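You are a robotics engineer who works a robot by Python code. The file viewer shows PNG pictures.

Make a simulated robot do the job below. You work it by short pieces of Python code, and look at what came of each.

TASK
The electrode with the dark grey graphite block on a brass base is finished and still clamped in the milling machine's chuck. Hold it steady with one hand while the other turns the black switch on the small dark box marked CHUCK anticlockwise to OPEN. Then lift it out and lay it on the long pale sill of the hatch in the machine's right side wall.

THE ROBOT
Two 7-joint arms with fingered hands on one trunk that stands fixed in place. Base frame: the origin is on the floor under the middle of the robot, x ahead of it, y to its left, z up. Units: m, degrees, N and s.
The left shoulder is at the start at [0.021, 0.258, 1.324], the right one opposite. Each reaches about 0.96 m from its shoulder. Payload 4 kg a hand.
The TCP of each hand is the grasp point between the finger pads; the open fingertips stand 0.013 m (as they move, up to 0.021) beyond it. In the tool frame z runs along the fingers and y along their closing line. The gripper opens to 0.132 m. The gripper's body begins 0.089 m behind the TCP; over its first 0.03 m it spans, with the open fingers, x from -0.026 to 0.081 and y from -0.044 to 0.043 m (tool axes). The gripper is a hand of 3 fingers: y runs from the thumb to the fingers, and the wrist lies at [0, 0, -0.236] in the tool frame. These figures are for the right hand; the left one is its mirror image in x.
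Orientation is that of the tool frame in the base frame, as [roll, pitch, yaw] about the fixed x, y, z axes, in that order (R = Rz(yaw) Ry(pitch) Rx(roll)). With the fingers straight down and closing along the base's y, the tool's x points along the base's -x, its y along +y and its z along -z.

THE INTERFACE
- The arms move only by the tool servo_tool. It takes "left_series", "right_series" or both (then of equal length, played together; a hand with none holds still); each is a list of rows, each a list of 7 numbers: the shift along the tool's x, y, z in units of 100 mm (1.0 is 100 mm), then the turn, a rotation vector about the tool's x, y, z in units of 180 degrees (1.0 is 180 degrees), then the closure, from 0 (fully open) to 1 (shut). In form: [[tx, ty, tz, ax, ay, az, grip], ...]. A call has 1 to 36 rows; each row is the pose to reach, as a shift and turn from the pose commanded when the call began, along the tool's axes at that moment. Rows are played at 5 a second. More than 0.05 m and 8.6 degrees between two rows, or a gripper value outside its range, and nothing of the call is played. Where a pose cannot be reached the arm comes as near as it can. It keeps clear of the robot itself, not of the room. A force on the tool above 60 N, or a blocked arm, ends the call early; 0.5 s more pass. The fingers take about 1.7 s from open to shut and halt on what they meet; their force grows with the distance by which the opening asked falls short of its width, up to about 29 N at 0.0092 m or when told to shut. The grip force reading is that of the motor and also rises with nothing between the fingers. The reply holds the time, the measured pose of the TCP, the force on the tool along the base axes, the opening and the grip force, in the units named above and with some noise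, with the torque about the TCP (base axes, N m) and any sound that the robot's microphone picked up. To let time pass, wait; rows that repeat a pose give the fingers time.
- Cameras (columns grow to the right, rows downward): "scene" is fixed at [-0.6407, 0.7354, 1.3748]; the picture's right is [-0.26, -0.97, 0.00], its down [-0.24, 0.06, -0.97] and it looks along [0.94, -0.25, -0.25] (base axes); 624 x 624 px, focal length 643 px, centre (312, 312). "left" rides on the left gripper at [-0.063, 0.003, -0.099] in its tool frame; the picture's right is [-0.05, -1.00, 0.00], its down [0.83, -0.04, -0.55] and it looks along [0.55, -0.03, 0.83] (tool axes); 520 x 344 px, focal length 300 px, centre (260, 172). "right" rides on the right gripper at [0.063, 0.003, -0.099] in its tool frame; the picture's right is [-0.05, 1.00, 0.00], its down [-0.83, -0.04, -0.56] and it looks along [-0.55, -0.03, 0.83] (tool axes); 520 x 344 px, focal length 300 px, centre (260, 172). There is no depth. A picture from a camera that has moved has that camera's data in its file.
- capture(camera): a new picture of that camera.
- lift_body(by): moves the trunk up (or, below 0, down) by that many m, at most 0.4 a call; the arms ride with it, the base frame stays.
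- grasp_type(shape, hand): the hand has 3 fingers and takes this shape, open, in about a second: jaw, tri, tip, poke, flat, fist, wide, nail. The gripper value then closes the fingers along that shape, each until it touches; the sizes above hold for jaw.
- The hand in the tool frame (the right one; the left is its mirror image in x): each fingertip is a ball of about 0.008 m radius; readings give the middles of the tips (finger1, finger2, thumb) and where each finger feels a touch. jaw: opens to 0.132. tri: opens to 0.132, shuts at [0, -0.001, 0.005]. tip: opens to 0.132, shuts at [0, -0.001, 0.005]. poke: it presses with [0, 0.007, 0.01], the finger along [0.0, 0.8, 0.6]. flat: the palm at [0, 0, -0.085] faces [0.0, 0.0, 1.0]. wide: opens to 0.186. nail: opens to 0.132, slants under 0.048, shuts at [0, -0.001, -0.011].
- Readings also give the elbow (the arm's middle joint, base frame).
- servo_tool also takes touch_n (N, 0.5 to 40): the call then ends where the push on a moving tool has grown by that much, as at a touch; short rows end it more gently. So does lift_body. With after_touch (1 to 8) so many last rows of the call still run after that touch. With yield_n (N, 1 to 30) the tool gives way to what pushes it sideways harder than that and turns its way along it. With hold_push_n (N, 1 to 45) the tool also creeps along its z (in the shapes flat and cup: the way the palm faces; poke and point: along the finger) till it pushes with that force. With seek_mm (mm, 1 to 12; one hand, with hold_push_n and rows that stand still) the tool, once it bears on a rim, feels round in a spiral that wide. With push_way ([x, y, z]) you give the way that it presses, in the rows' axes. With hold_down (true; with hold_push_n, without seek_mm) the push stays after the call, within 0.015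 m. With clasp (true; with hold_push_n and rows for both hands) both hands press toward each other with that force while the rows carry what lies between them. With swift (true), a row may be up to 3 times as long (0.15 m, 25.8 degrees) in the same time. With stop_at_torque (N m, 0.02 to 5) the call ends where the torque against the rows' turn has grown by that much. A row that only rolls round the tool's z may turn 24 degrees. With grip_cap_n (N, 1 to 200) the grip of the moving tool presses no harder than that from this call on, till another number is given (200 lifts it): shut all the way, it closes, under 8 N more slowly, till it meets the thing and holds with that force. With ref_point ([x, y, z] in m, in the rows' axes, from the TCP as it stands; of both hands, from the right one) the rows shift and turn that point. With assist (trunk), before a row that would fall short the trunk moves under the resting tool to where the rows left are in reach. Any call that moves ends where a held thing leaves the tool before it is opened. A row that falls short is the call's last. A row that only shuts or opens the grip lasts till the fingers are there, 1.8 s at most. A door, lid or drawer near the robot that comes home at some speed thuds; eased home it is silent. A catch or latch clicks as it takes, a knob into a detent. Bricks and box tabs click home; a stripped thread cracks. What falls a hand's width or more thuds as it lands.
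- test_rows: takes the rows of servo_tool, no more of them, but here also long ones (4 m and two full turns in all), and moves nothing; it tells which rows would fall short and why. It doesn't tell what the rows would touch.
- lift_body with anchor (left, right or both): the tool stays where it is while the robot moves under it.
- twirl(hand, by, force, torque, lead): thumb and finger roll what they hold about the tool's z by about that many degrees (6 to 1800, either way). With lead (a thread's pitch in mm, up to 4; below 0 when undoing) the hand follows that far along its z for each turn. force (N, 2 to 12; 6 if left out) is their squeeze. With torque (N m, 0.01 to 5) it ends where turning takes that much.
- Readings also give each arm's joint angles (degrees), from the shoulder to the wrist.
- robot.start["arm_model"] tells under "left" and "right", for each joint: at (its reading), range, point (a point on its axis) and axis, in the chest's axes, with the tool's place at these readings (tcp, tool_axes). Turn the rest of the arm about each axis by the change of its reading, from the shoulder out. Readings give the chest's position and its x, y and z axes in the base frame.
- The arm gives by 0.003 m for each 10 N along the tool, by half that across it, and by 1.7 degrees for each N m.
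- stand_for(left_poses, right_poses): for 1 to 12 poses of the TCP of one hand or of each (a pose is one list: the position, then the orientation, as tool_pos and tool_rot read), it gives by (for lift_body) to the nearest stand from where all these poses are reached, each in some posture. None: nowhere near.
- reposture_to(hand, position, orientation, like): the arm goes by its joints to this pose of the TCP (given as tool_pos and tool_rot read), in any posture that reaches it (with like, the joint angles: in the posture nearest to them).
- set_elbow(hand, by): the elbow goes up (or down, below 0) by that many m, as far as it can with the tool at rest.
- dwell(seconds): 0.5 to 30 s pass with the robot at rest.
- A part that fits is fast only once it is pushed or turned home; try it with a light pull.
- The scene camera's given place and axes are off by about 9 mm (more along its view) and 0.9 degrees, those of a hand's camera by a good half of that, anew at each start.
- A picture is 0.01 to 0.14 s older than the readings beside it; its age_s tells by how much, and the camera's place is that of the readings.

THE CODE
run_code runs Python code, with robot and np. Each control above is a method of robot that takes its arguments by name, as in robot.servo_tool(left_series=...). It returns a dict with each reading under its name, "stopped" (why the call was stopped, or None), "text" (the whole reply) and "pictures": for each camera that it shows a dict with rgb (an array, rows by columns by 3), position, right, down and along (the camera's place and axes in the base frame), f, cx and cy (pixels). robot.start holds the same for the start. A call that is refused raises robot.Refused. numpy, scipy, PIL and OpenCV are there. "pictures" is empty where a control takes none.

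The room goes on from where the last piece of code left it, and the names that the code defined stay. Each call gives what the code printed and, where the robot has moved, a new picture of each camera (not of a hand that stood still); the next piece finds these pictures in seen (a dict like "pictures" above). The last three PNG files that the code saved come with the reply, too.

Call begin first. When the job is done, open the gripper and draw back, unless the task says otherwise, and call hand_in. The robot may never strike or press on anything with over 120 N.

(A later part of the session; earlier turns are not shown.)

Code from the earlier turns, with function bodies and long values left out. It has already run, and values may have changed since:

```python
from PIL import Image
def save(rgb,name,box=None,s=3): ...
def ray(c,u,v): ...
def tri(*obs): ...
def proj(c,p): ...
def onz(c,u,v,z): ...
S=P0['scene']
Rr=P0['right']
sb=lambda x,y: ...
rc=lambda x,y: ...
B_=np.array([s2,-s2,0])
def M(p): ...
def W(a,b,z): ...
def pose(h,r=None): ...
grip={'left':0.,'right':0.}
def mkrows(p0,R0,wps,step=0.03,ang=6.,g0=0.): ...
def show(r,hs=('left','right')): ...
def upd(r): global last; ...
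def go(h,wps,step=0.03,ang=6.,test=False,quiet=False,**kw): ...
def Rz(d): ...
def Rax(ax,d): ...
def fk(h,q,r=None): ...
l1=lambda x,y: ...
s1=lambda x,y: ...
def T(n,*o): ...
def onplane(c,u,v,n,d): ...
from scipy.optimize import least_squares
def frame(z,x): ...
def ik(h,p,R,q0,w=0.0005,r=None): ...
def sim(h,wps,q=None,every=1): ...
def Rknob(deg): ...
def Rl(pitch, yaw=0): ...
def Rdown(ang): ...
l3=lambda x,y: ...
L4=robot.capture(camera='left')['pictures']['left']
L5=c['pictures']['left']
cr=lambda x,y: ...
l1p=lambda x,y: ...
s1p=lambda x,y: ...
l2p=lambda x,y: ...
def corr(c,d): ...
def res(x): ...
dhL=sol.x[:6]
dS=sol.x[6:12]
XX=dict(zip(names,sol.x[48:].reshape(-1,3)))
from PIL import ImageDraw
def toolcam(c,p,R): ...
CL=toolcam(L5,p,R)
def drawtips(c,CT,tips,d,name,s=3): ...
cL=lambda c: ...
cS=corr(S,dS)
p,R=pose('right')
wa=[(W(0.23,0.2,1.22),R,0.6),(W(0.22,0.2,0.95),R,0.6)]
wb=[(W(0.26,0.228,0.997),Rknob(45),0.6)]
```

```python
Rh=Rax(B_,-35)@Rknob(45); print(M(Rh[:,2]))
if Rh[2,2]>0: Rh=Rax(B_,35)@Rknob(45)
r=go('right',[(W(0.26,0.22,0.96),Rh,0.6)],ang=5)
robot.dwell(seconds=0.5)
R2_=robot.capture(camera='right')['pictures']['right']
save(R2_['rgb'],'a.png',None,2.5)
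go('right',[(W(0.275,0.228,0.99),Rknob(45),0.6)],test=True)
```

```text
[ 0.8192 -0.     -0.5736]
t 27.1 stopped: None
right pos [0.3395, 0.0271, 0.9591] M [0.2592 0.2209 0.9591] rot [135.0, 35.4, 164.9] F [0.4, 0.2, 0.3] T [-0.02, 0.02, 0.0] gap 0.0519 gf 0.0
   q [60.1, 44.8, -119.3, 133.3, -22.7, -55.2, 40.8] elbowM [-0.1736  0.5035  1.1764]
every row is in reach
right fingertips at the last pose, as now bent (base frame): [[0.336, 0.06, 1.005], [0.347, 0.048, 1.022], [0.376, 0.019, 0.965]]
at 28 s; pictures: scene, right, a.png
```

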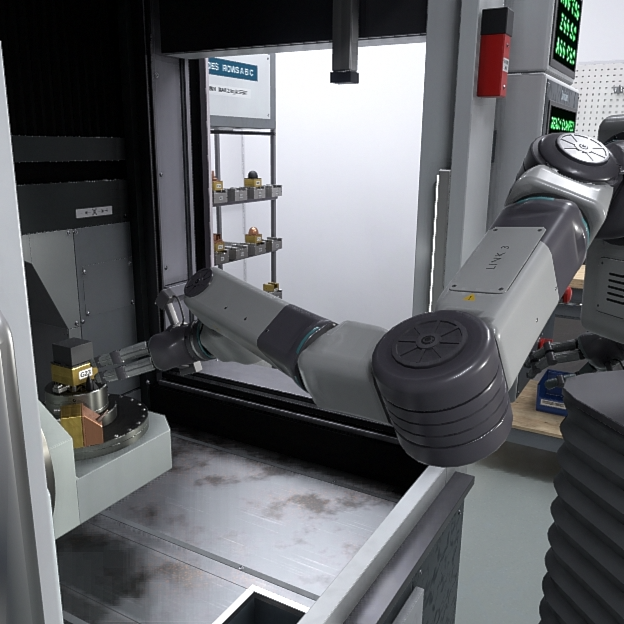

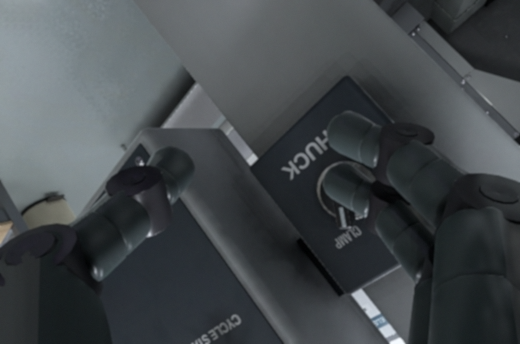

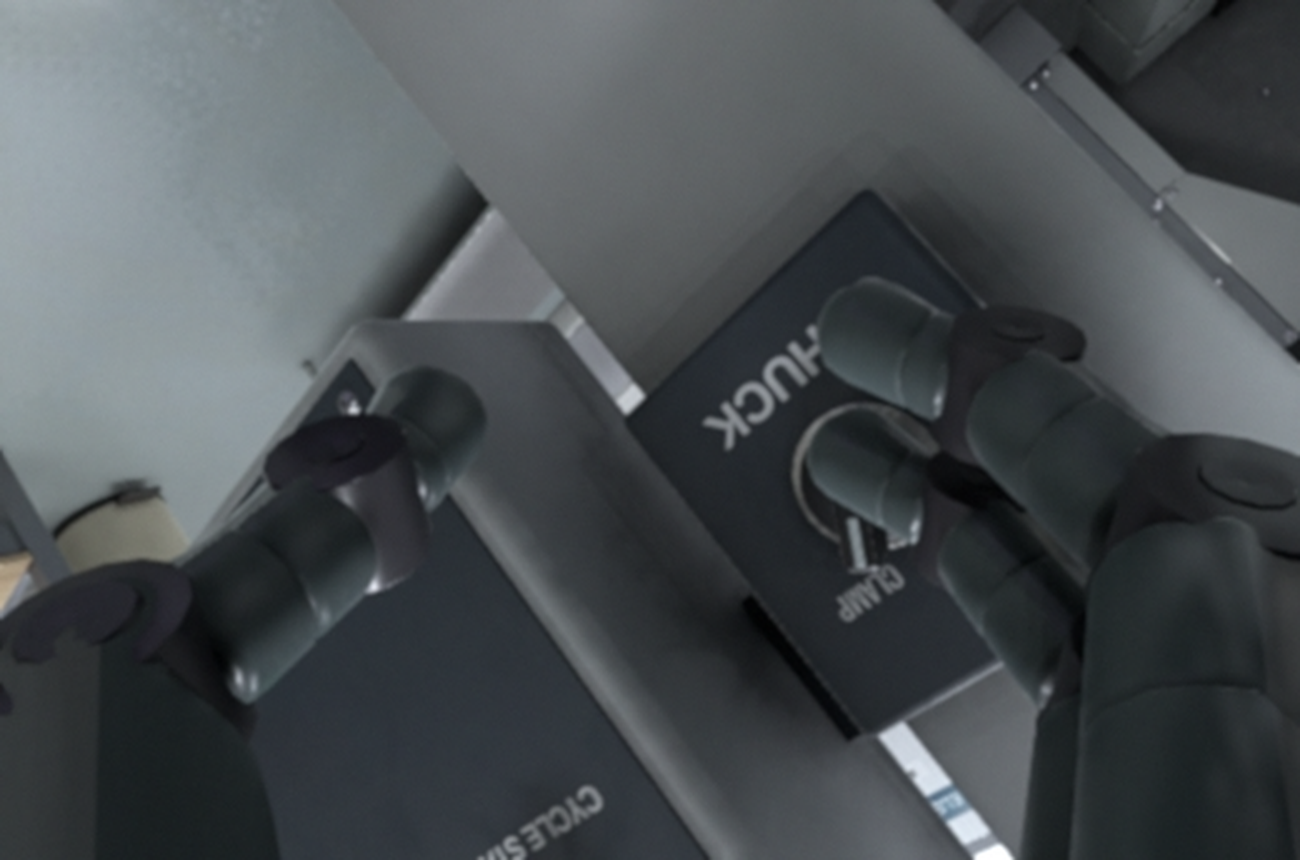

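```python
r=go('right',[(W(0.275,0.228,0.99),Rknob(45),0.5)],ang=4)
robot.dwell(seconds=0.5)
R3_=robot.capture(camera='right')['pictures']['right'];print(r['right_fingertips'])
E=W(0.8995,-0.301,1.010)
Rg=Rl(45)
G=W(0.8985,-0.301,1.0135)-0.0047*Rg[:,2]
r=go('left',[(G-0.10*Rg[:,2],Rg,0.3)],ang=4)
save(R3_['rgb'],'a.png',None,2.5)
```

```text
t 29.9 stopped: None
right pos [0.3557, 0.0339, 0.9898] M [0.2755 0.2275 0.9898] rot [89.7, 45.2, 134.8] F [0.1, 0.1, 0.6] T [0.01, 0.04, -0.02] gap 0.0655 gf 0.1
   q [48.1, 45.1, -112.2, 113.4, -81.9, -52.0, 82.0] elbowM [-0.194   0.4785  1.1396]
[[0.0117, 0.0413, 0.0054], [-0.0118, 0.0412, 0.0046], [0.0002, -0.0421, 0.004]]
t 32.1 stopped: None
left pos [0.3695, 0.7958, 1.0862] M [ 0.824  -0.3014  1.0862] rot [180.0, 45.1, -135.1] F [0.4, 0.2, -0.9] T [0.01, 0.01, 0.0] gap 0.0898 gf 0.1
   q [110.1, 119.3, -105.4, 97.3, -120.4, 51.2, -58.5] elbowM [ 0.3247 -0.48    1.2727]
at 32 s; pictures: scene, right, left, a.png
```

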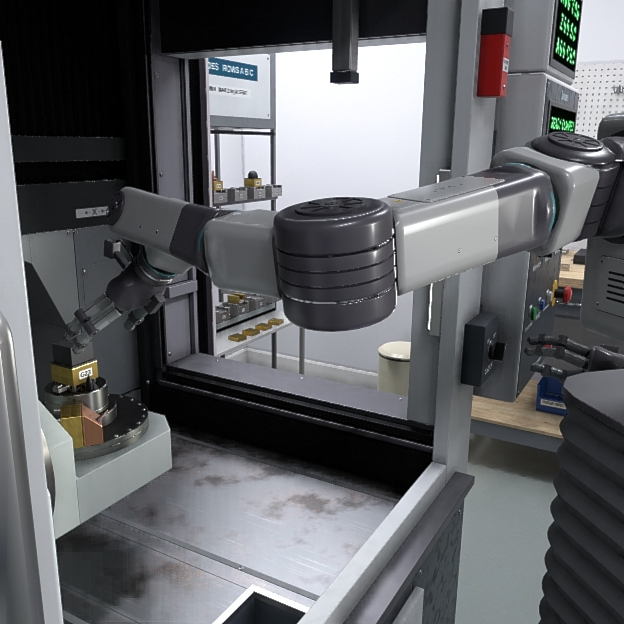

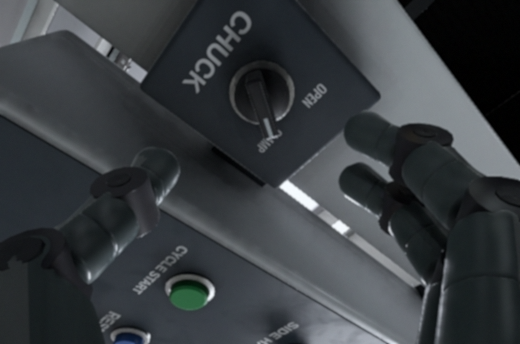

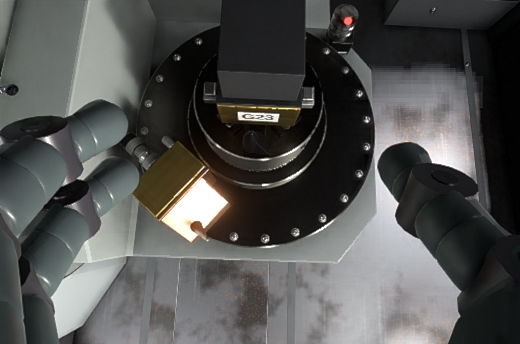

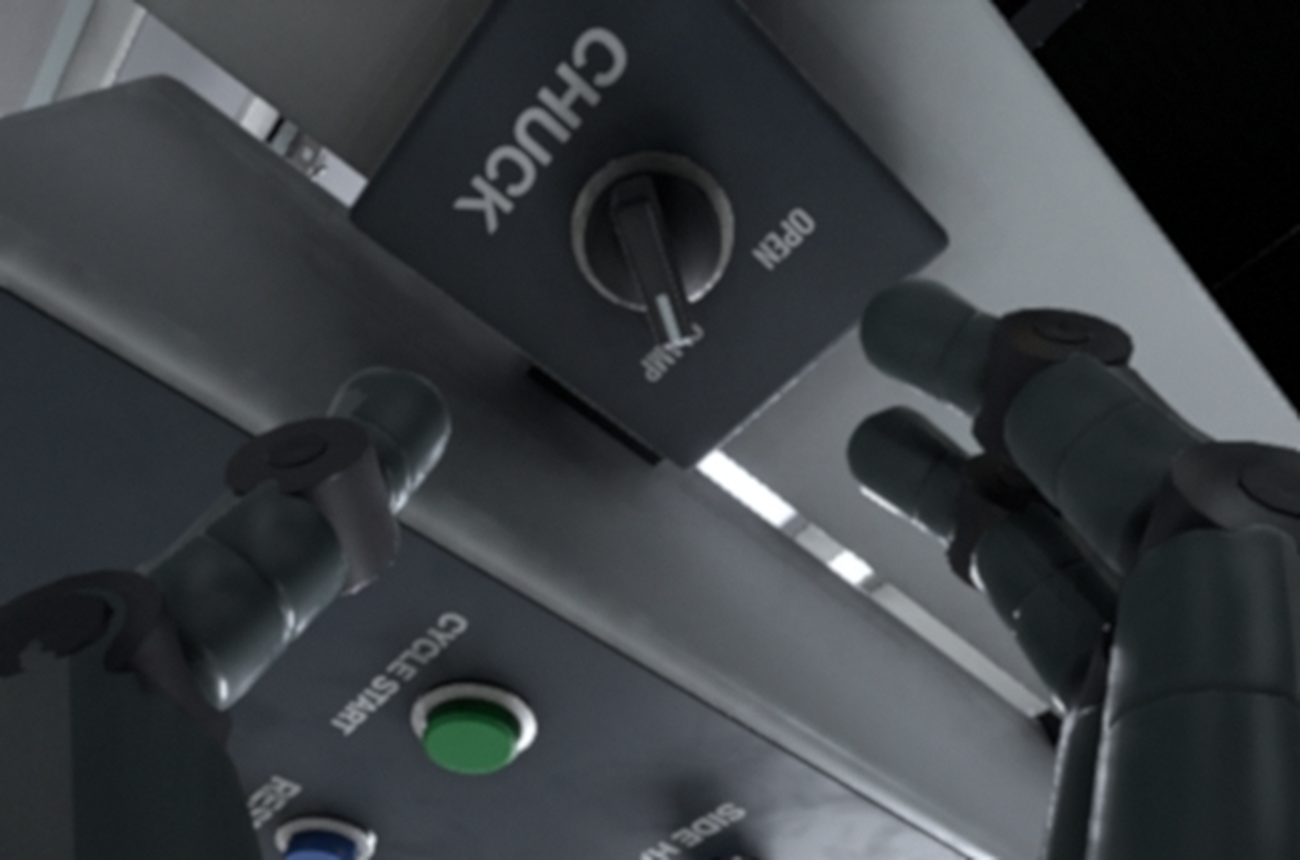

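```python
L6=seen['left']
r=go('right',[(W(0.275,0.228,0.99),Rknob(-35),0.5)],ang=6)
robot.dwell(seconds=0.5)
R4_=robot.capture(camera='right')['pictures']['right']
r=go('right',[(W(0.30,0.228,0.99),Rknob(30),0.5)],ang=6)
robot.dwell(seconds=0.5)
R5_=robot.capture(camera='right')['pictures']['right']
save(R3_['rgb'],'a.png',(130,0,390,200),5)
save(R4_['rgb'],'b.png',(130,0,390,200),5)
save(R5_['rgb'],'c.png',(130,0,390,250),5)
```

```text
t 35.4 stopped: None
right pos [0.3538, 0.0329, 0.9904] M [0.2734 0.2269 0.9904] rot [-90.1, 54.9, -45.0] F [0.9, 0.5, -0.9] T [-0.02, 0.01, -0.03] gap 0.0655 gf 0.1
   q [52.6, 44.3, -117.1, 114.3, -79.7, -54.6, 2.3] elbowM [-0.1835  0.4883  1.1453]
t 38.4 stopped: None
right pos [0.3735, 0.0521, 0.9896] M [0.3009 0.2273 0.9896] rot [89.7, 59.5, 134.7] F [0.1, -0.6, -0.4] T [0.0, 0.01, 0.03] gap 0.0655 gf 0.1
   q [48.9, 42.1, -110.6, 111.1, -79.3, -50.7, 67.1] elbowM [-0.1782  0.4774  1.1316]
at 39 s; pictures: scene, right, a.png, b.png, c.png
```

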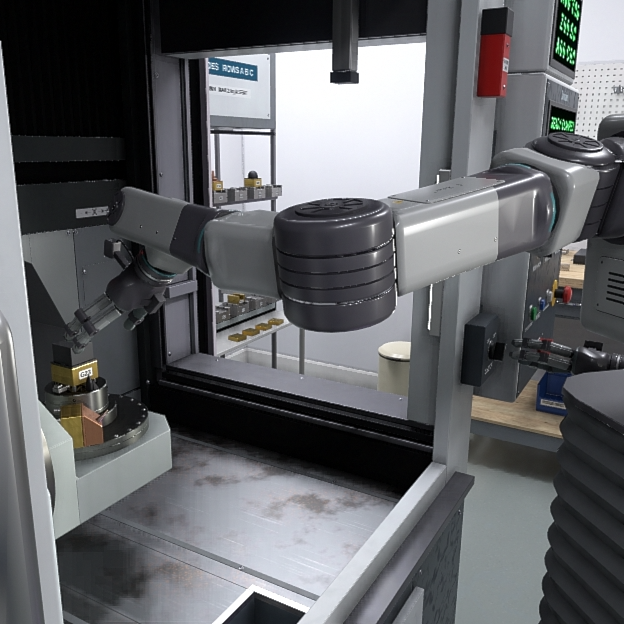

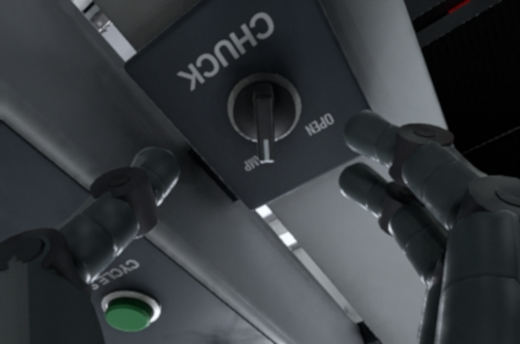

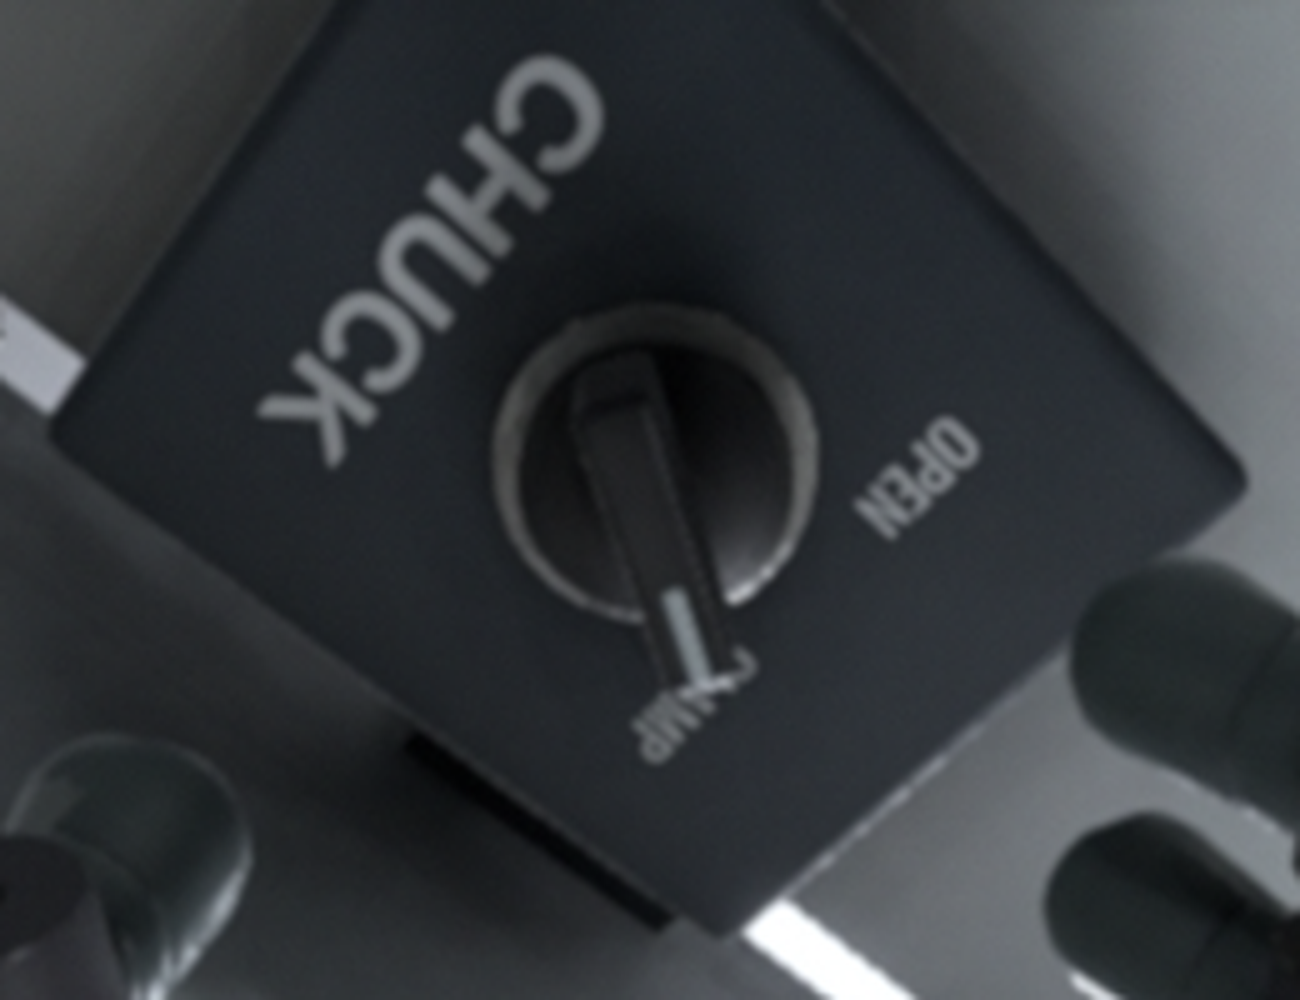

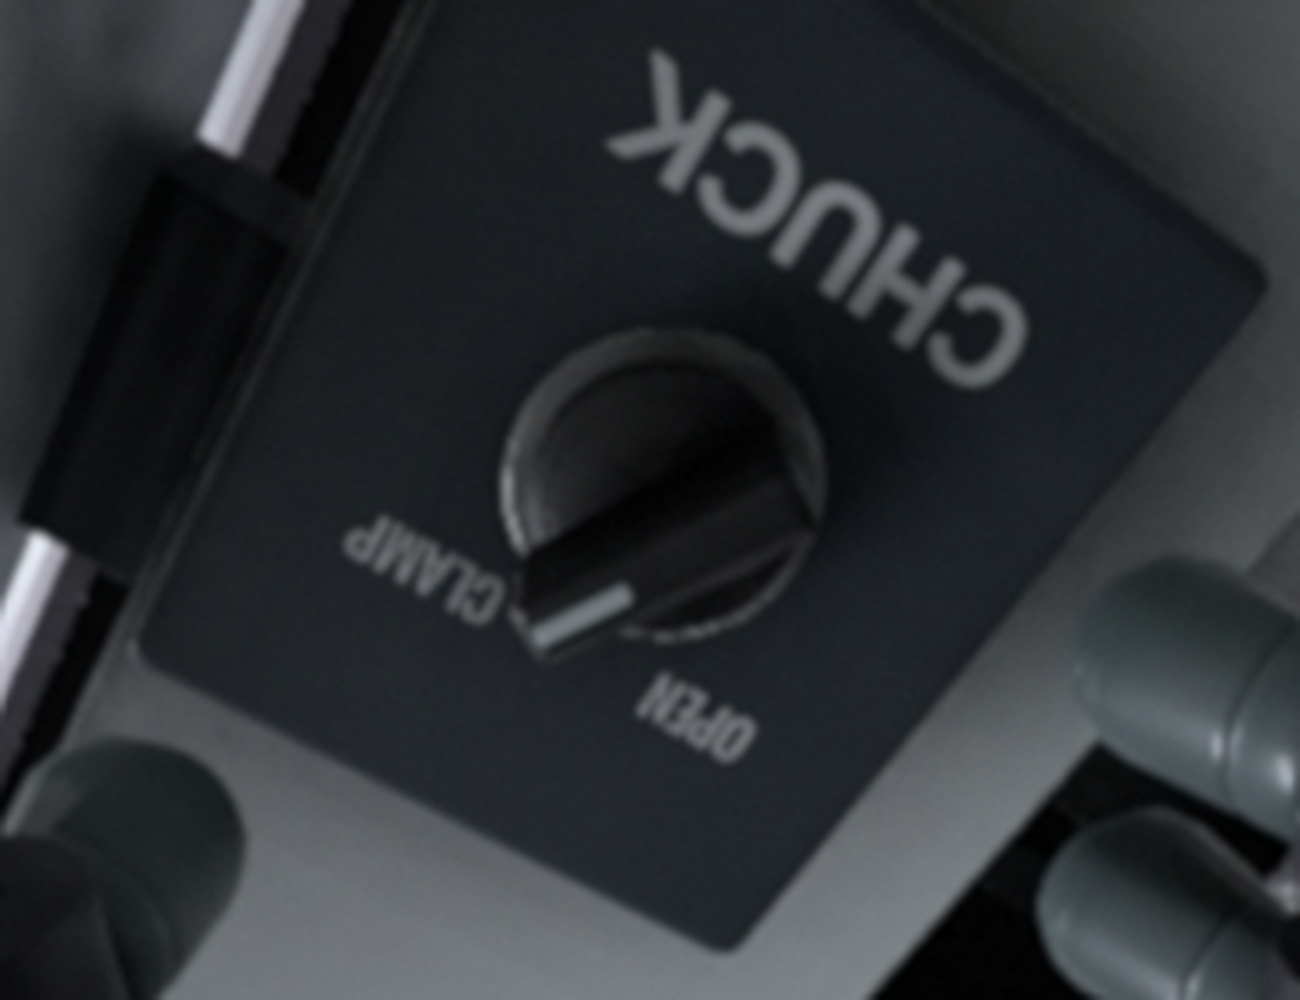

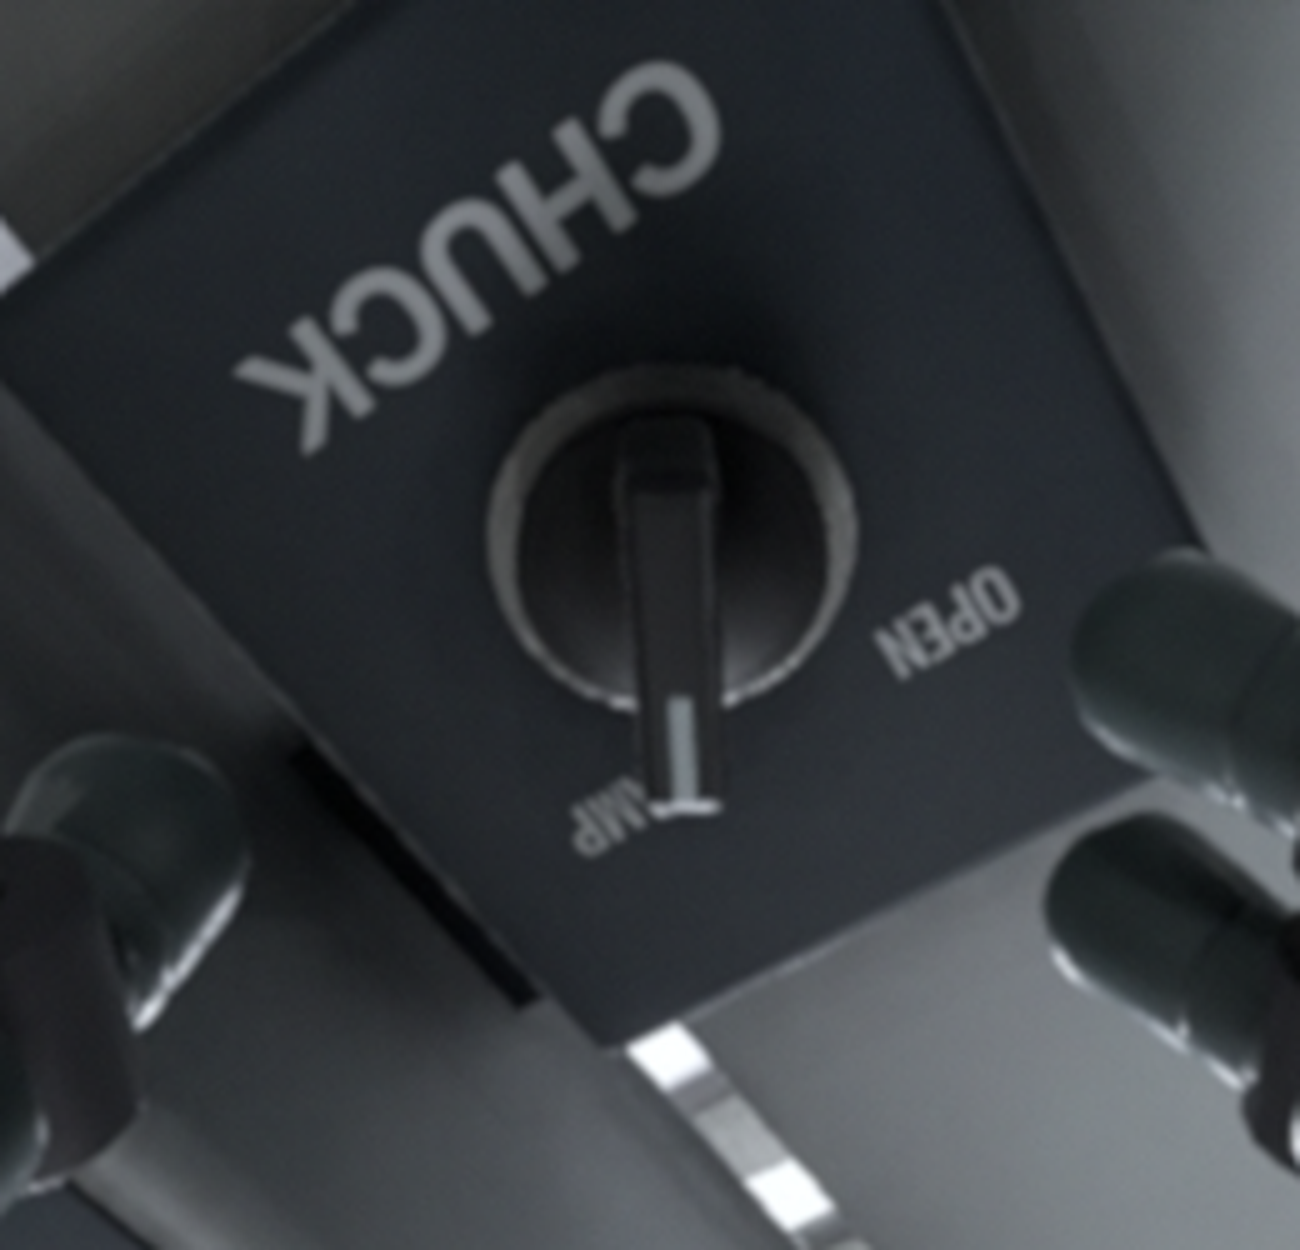

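```python
k=lambda x,y:(130+x/5,y/5)
rcp=lambda x,y:(230+x/6,30+y/6)
sbp=lambda x,y:(420+x/5,220+y/5)
ob=[]
for n,uv in dict(ring=(656,463),Kb=(258,407),Kt=(331,468),O=(951,444),m1=(674,590),m2=(703,683),tail=(612,407),TL=(1252,480),TR=(718,940),BR=(46,432)).items(): ob.append((n,R3_,k(*uv),'h'))
for n,uv in dict(ring=(664,483),Kb=(657,50),Kt=(607,152),O=(733,737),m1=(630,593),m2=(535,641),tail=(797,500),TL=(725,958),TR=(135,655),BL=(1272,282)).items(): ob.append((n,R4_,k(*uv),'h'))
for n,uv in dict(ring=(673,538),Kb=(234,371),Kt=(308,456),O=(995,595),m1=(681,697),m2=(685,800),tail=(667,481),TR=(605,1052)).items(): ob.append((n,R5_,k(*uv),'h'))
for n,uv in dict(Kb=(701,421),Kt=(728,451),BL=(868,187),BR=(625,422),TR=(866,738)).items(): ob.append((n,R2_,(uv[0]/2.5,uv[1]/2.5),'h'))
for n,uv in dict(TL=(688,378),BL=(568,208),BR=(275,512),TR=(306,742)).items(): ob.append((n,Rr,rcp(*uv),'h'))
for n,uv in dict(TL=(325,535),BL=(303,832)).items(): ob.append((n,cS,sbp(*uv),'s'))
nm=sorted({o[0] for o in ob})
Y0=np.array([tri(*[(o[1],*o[2]) for o in ob if o[0]==n])[0] for n in nm])
vw=[Rr,R2_,R3_,R4_,R5_]
def res2(x):
    dh=x[:6];dv=x[6:36].reshape(5,6);X=x[36:].reshape(-1,3);out=[]
    cs={id(v):corr(v,dh+dv[i]) for i,v in enumerate(vw)}
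    for n,c,uv,kk in ob: out+=list((proj(cs[id(c)] if kk=='h' else c,X[nm.index(n)])-uv)/(0.7 if kk=='h' else 1.2))
    return np.r_[out,dh[:3]/np.array([.003,.003,.005]),dh[3:]/0.006,(dv/np.array([.0006]*3+[.002]*3)).ravel()]
sol2=least_squares(res2,np.r_[np.zeros(36),Y0.ravel()],x_scale=0.001)
dhR=sol2.x[:6];print(dhR,np.abs(sol2.fun).max(),sol2.cost)
sd=np.sqrt(np.diag(np.linalg.inv(sol2.jac.T@sol2.jac)))[36:].reshape(-1,3)
YY=dict(zip(nm,sol2.x[36:].reshape(-1,3)))
for i,n in enumerate(nm): print(n,M(YY[n]),'raw',M(Y0[i]),sd[i])
d=M(YY['m2']-YY['tail']);print('blade angle',np.degrees(np.arctan2(d[1],d[2])),np.linalg.norm(d))
p,R=pose('right');CR=toolcam(R5_,p,R)
CR['position']=np.array([0.063,0.003,-0.099])
drawtips(R5_,CR,[[-0.012,0.0412,0.005],[0.012,0.0412,0.005],[0,-0.0421,0.004]],dhR,'a.png')
```

```text
[-0.0001 -0.0001 -0.0006  0.0065  0.0017  0.0025] 1.1942669500456509 11.48662897103967
BL [0.361  0.1772 0.9319] raw [0.3605 0.1787 0.9326] [0.0009 0.0012 0.0008]
BR [0.3622 0.2748 0.9322] raw [0.3643 0.2778 0.9326] [0.0016 0.0011 0.0009]
Kb [0.357  0.2525 0.9498] raw [0.3539 0.2525 0.9507] [0.0013 0.0011 0.0007]
Kt [0.3568 0.2521 0.9609] raw [0.354  0.2521 0.9618] [0.0013 0.0011 0.0007]
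O [0.3578 0.199  1.0155] raw [0.3542 0.2    1.0149] [0.0012 0.0015 0.0009]
TL [0.3608 0.1773 1.049 ] raw [0.3603 0.1787 1.0491] [0.0008 0.0009 0.0009]
TR [0.3613 0.2747 1.049 ] raw [0.3623 0.276  1.0508] [0.0009 0.001  0.0009]
m1 [0.3315 0.2282 0.9952] raw [0.3289 0.2284 0.9951] [0.0012 0.0012 0.0007]
m2 [0.3317 0.2343 1.0056] raw [0.329  0.2345 1.0053] [0.0012 0.0012 0.0008]
ring [0.3606 0.2259 0.9909] raw [0.357  0.2263 0.9908] [0.0013 0.0013 0.0007]
tail [0.3333 0.2179 0.977 ] raw [0.3307 0.2184 0.9772] [0.0012 0.0012 0.0006]
blade angle 29.8268558468817 0.032990356052235555
at 39 s; pictures: a.png
```

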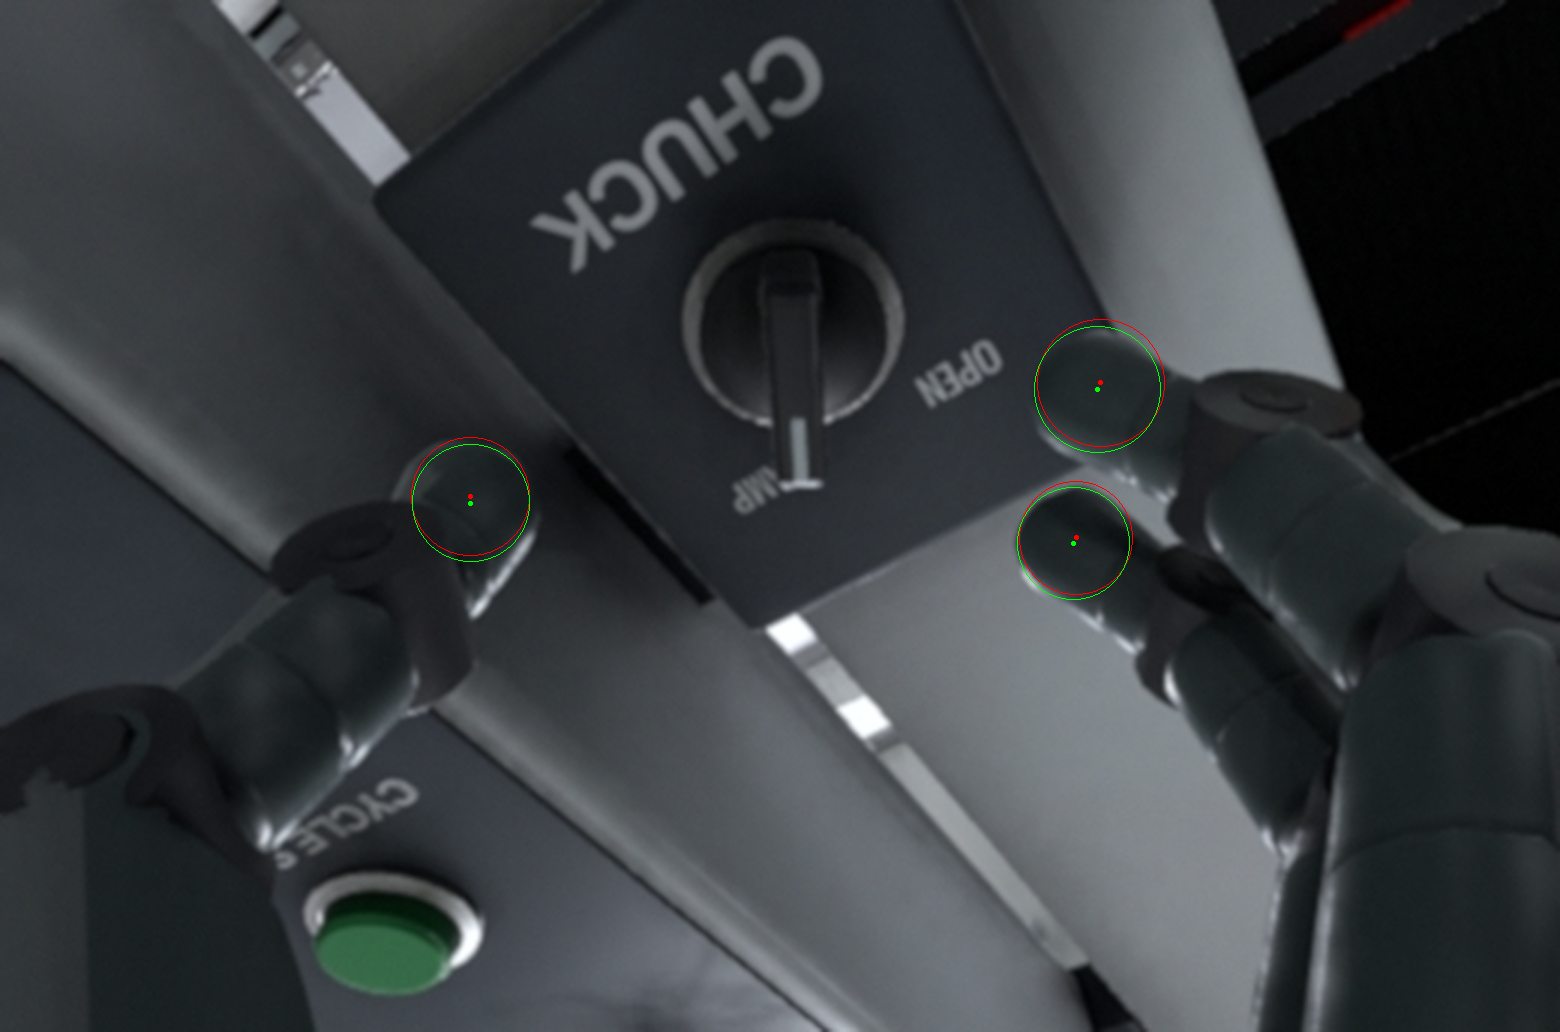

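```python
r=go('left',[(G-0.025*Rg[:,2],Rg,0.35)],step=0.008,touch_n=6)
r=upd(robot.dwell(seconds=0.6));show(r,('left',))
L7=robot.capture(camera='left')['pictures']['left']
def overlay(c,name,s=3,extra=[]):
    im=Image.fromarray(c['rgb']).resize((c['rgb'].shape[1]*s,c['rgb'].shape[0]*s),Image.LANCZOS);dr=ImageDraw.Draw(im)
    for n in ('bFL','bFR','cFL','cFR','gFL','gFR','gBL','gBR','lab','tip'):
        uv=proj(c,XX[n])*s;dr.ellipse([uv[0]-4,uv[1]-4,uv[0]+4,uv[1]+4],fill='red')
    for q in extra:
        uv=proj(c,q)*s;dr.ellipse([uv[0]-4,uv[1]-4,uv[0]+4,uv[1]+4],fill='lime')
    im.save(name)
overlay(cL(L7),'a.png',extra=[G+Rg@np.array(t) for t in ([.012,.025,.005],[-.012,.025,.005],[0,-.025,.004])])
```

```text
t 42.4 stopped: None
left pos [0.4081, 0.8324, 1.0334] M [ 0.8772 -0.3     1.0334] rot [-179.7, 44.8, -134.8] F [-0.2, -0.2, 0.6] T [0.04, 0.03, -0.01] gap 0.0865 gf 0.1
   q [111.0, 109.3, -115.8, 83.0, -117.2, 40.8, -58.2] elbowM [ 0.3779 -0.4548  1.2832]
t 43.0 stopped: None
left pos [0.4078, 0.8324, 1.0335] M [ 0.877  -0.3002  1.0335] rot [-179.6, 44.7, -134.7] F [-0.2, 0.1, 0.6] T [0.01, -0.04, -0.03] gap 0.0865 gf 0.0
   q [111.0, 109.4, -115.8, 83.0, -117.2, 40.8, -58.2] elbowM [ 0.375  -0.4536  1.2836]
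at 43 s; pictures: scene, left, a.png
```

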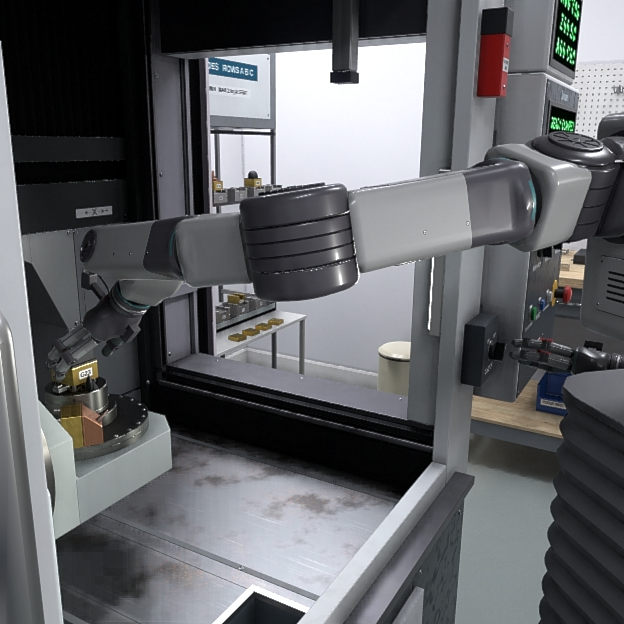

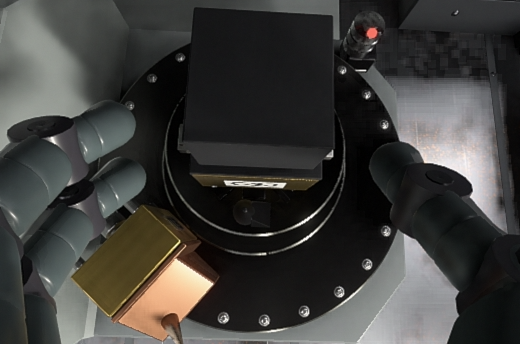

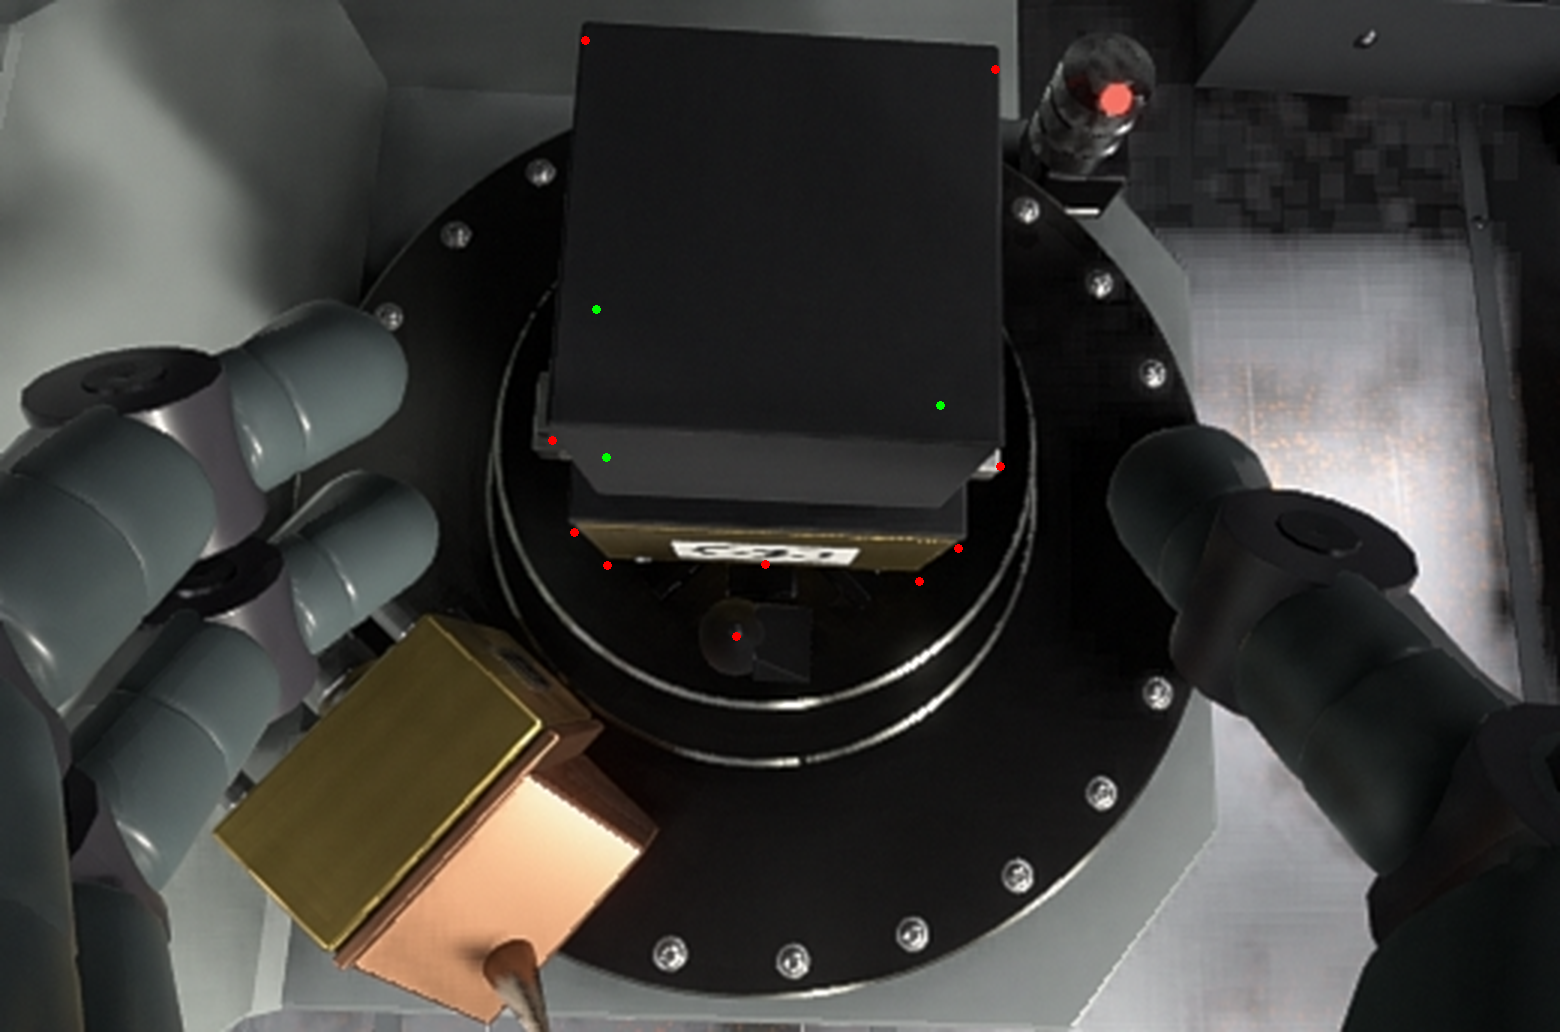

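```python
G=W(0.900,-0.301,1.0135)-0.0047*Rg[:,2]
r=go('left',[(G,Rg,0.35)],step=0.004,touch_n=4)
r=upd(robot.dwell(seconds=0.6));show(r,('left',));print(M(G))
save(robot.capture(camera='scene')['pictures']['scene']['rgb'],'a.png',(30,310,150,430),8)
```

```text
t 44.9 stopped: None
left pos [0.4212, 0.8474, 1.0174] M [ 0.897  -0.3014  1.0174] rot [-179.9, 45.1, -134.9] F [-0.5, 0.6, 0.8] T [0.0, 0.0, -0.01] gap 0.0865 gf 0.1
   q [112.6, 105.6, -120.7, 77.3, -115.1, 36.8, -58.7] elbowM [ 0.3961 -0.446   1.2867]
t 45.5 stopped: None
left pos [0.421, 0.8473, 1.0172] M [ 0.8968 -0.3014  1.0172] rot [-179.9, 45.0, -134.9] F [0.6, 0.2, -0.9] T [0.03, 0.01, -0.02] gap 0.0865 gf 0.0
   q [112.6, 105.6, -120.7, 77.3, -115.2, 36.7, -58.7] elbowM [ 0.3961 -0.446   1.2867]
[ 0.8967 -0.301   1.0168]
at 46 s; pictures: scene, left, a.png
```

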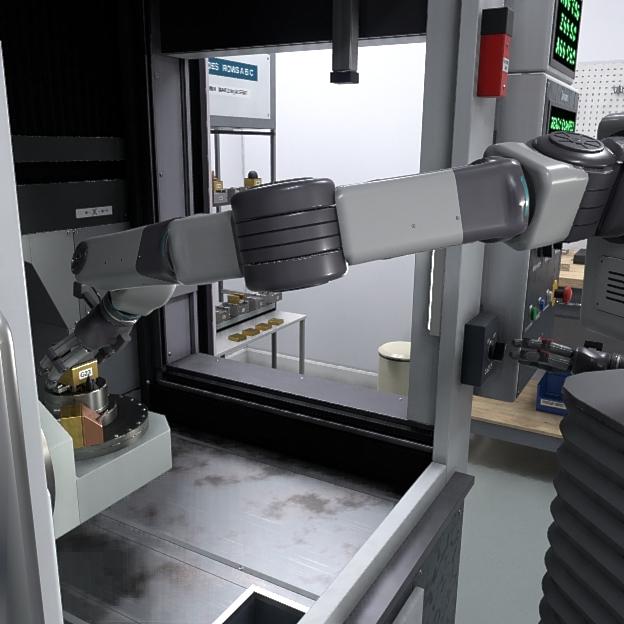

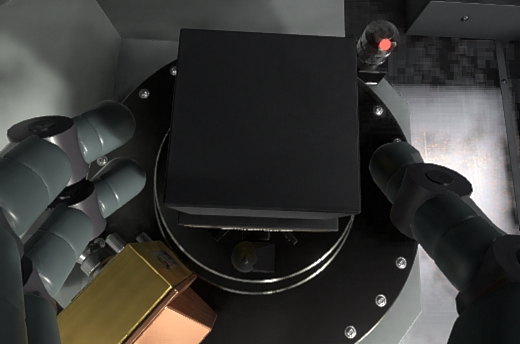

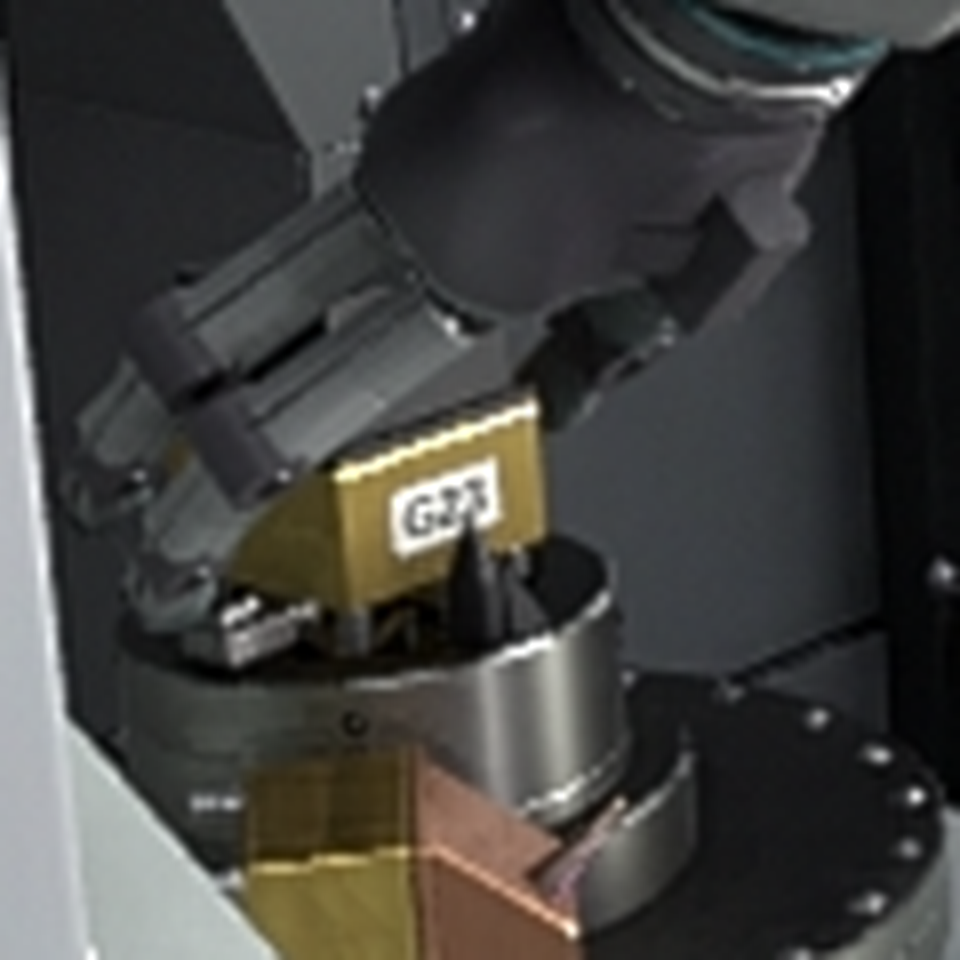

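```python
def setgrip(h,gs,**kw):
    r=upd(robot.servo_tool(**{h+'_series':[[0,0,0,0,0,0,float(g)] for g in gs]},**kw));grip[h]=gs[-1];return r
r=setgrip('left',[0.45,0.52,0.58,0.62,0.66,0.72,0.8,1,1,1,1])
print(r['text'])
save(robot.capture(camera='scene')['pictures']['scene']['rgb'],'a.png',(30,310,150,430),8)
```

```text
time: 49.1
left_tool_pos: [0.4216, 0.8472, 1.0166]
left_tool_rot: [-180.0, 45.0, -134.9]
left_wrist_force: [1.9, -1.4, 0.3]
left_mean force: [0.65, -0.54, -0.02]
left_torque: [-0.03, 0.04, 0.01]
left_finger_gap: 0.0462
left_gripper_force: 28.2
left_shape: jaw
left_fingertips: [[-0.0121, 0.0294, 0.0048], [0.0122, 0.0299, 0.0052], [0.0001, -0.032, 0.0036]]
left_touch: [[-0.0124, 0.0255, 0.005], [0.0126, 0.0248, 0.0054], [-0.0001, -0.0253, 0.004]]
left_joint angles: [112.5, 105.4, -120.8, 77.2, -115.1, 36.7, -58.6]
left_elbow: [-0.0325, 0.5924, 1.2891]
right_tool_pos: [0.3736, 0.052, 0.9894]
right_tool_rot: [89.8, 59.5, 134.8]
right_wrist_force: [-0.1, 0.5, 0.8]
right_mean force: [-0.09, 0.06, -0.07]
right_torque: [0.01, 0.01, 0.03]
right_finger_gap: 0.0655
right_gripper_force: 0.1
right_shape: jaw
right_fingertips: [[0.0117, 0.0413, 0.0054], [-0.0118, 0.0412, 0.0046], [0.0002, -0.0421, 0.004]]
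right_joint angles: [48.8, 42.1, -110.7, 111.0, -79.4, -50.8, 67.1]
right_elbow: [0.2099, -0.4629, 1.1335]
left joints allow a turn about the tool's z of: [110.0, -250.0]
trunk travel left (down, up): [-0.35, 0.112]
chest position: [-0.0168, 0.0025, 1.3263]
chest axes: [[0.9994, -0.0001, -0.0343], [0.0, 1.0, -0.0018], [0.0343, 0.0018, 0.9994]]
at 49 s; pictures: scene, left, a.png
```

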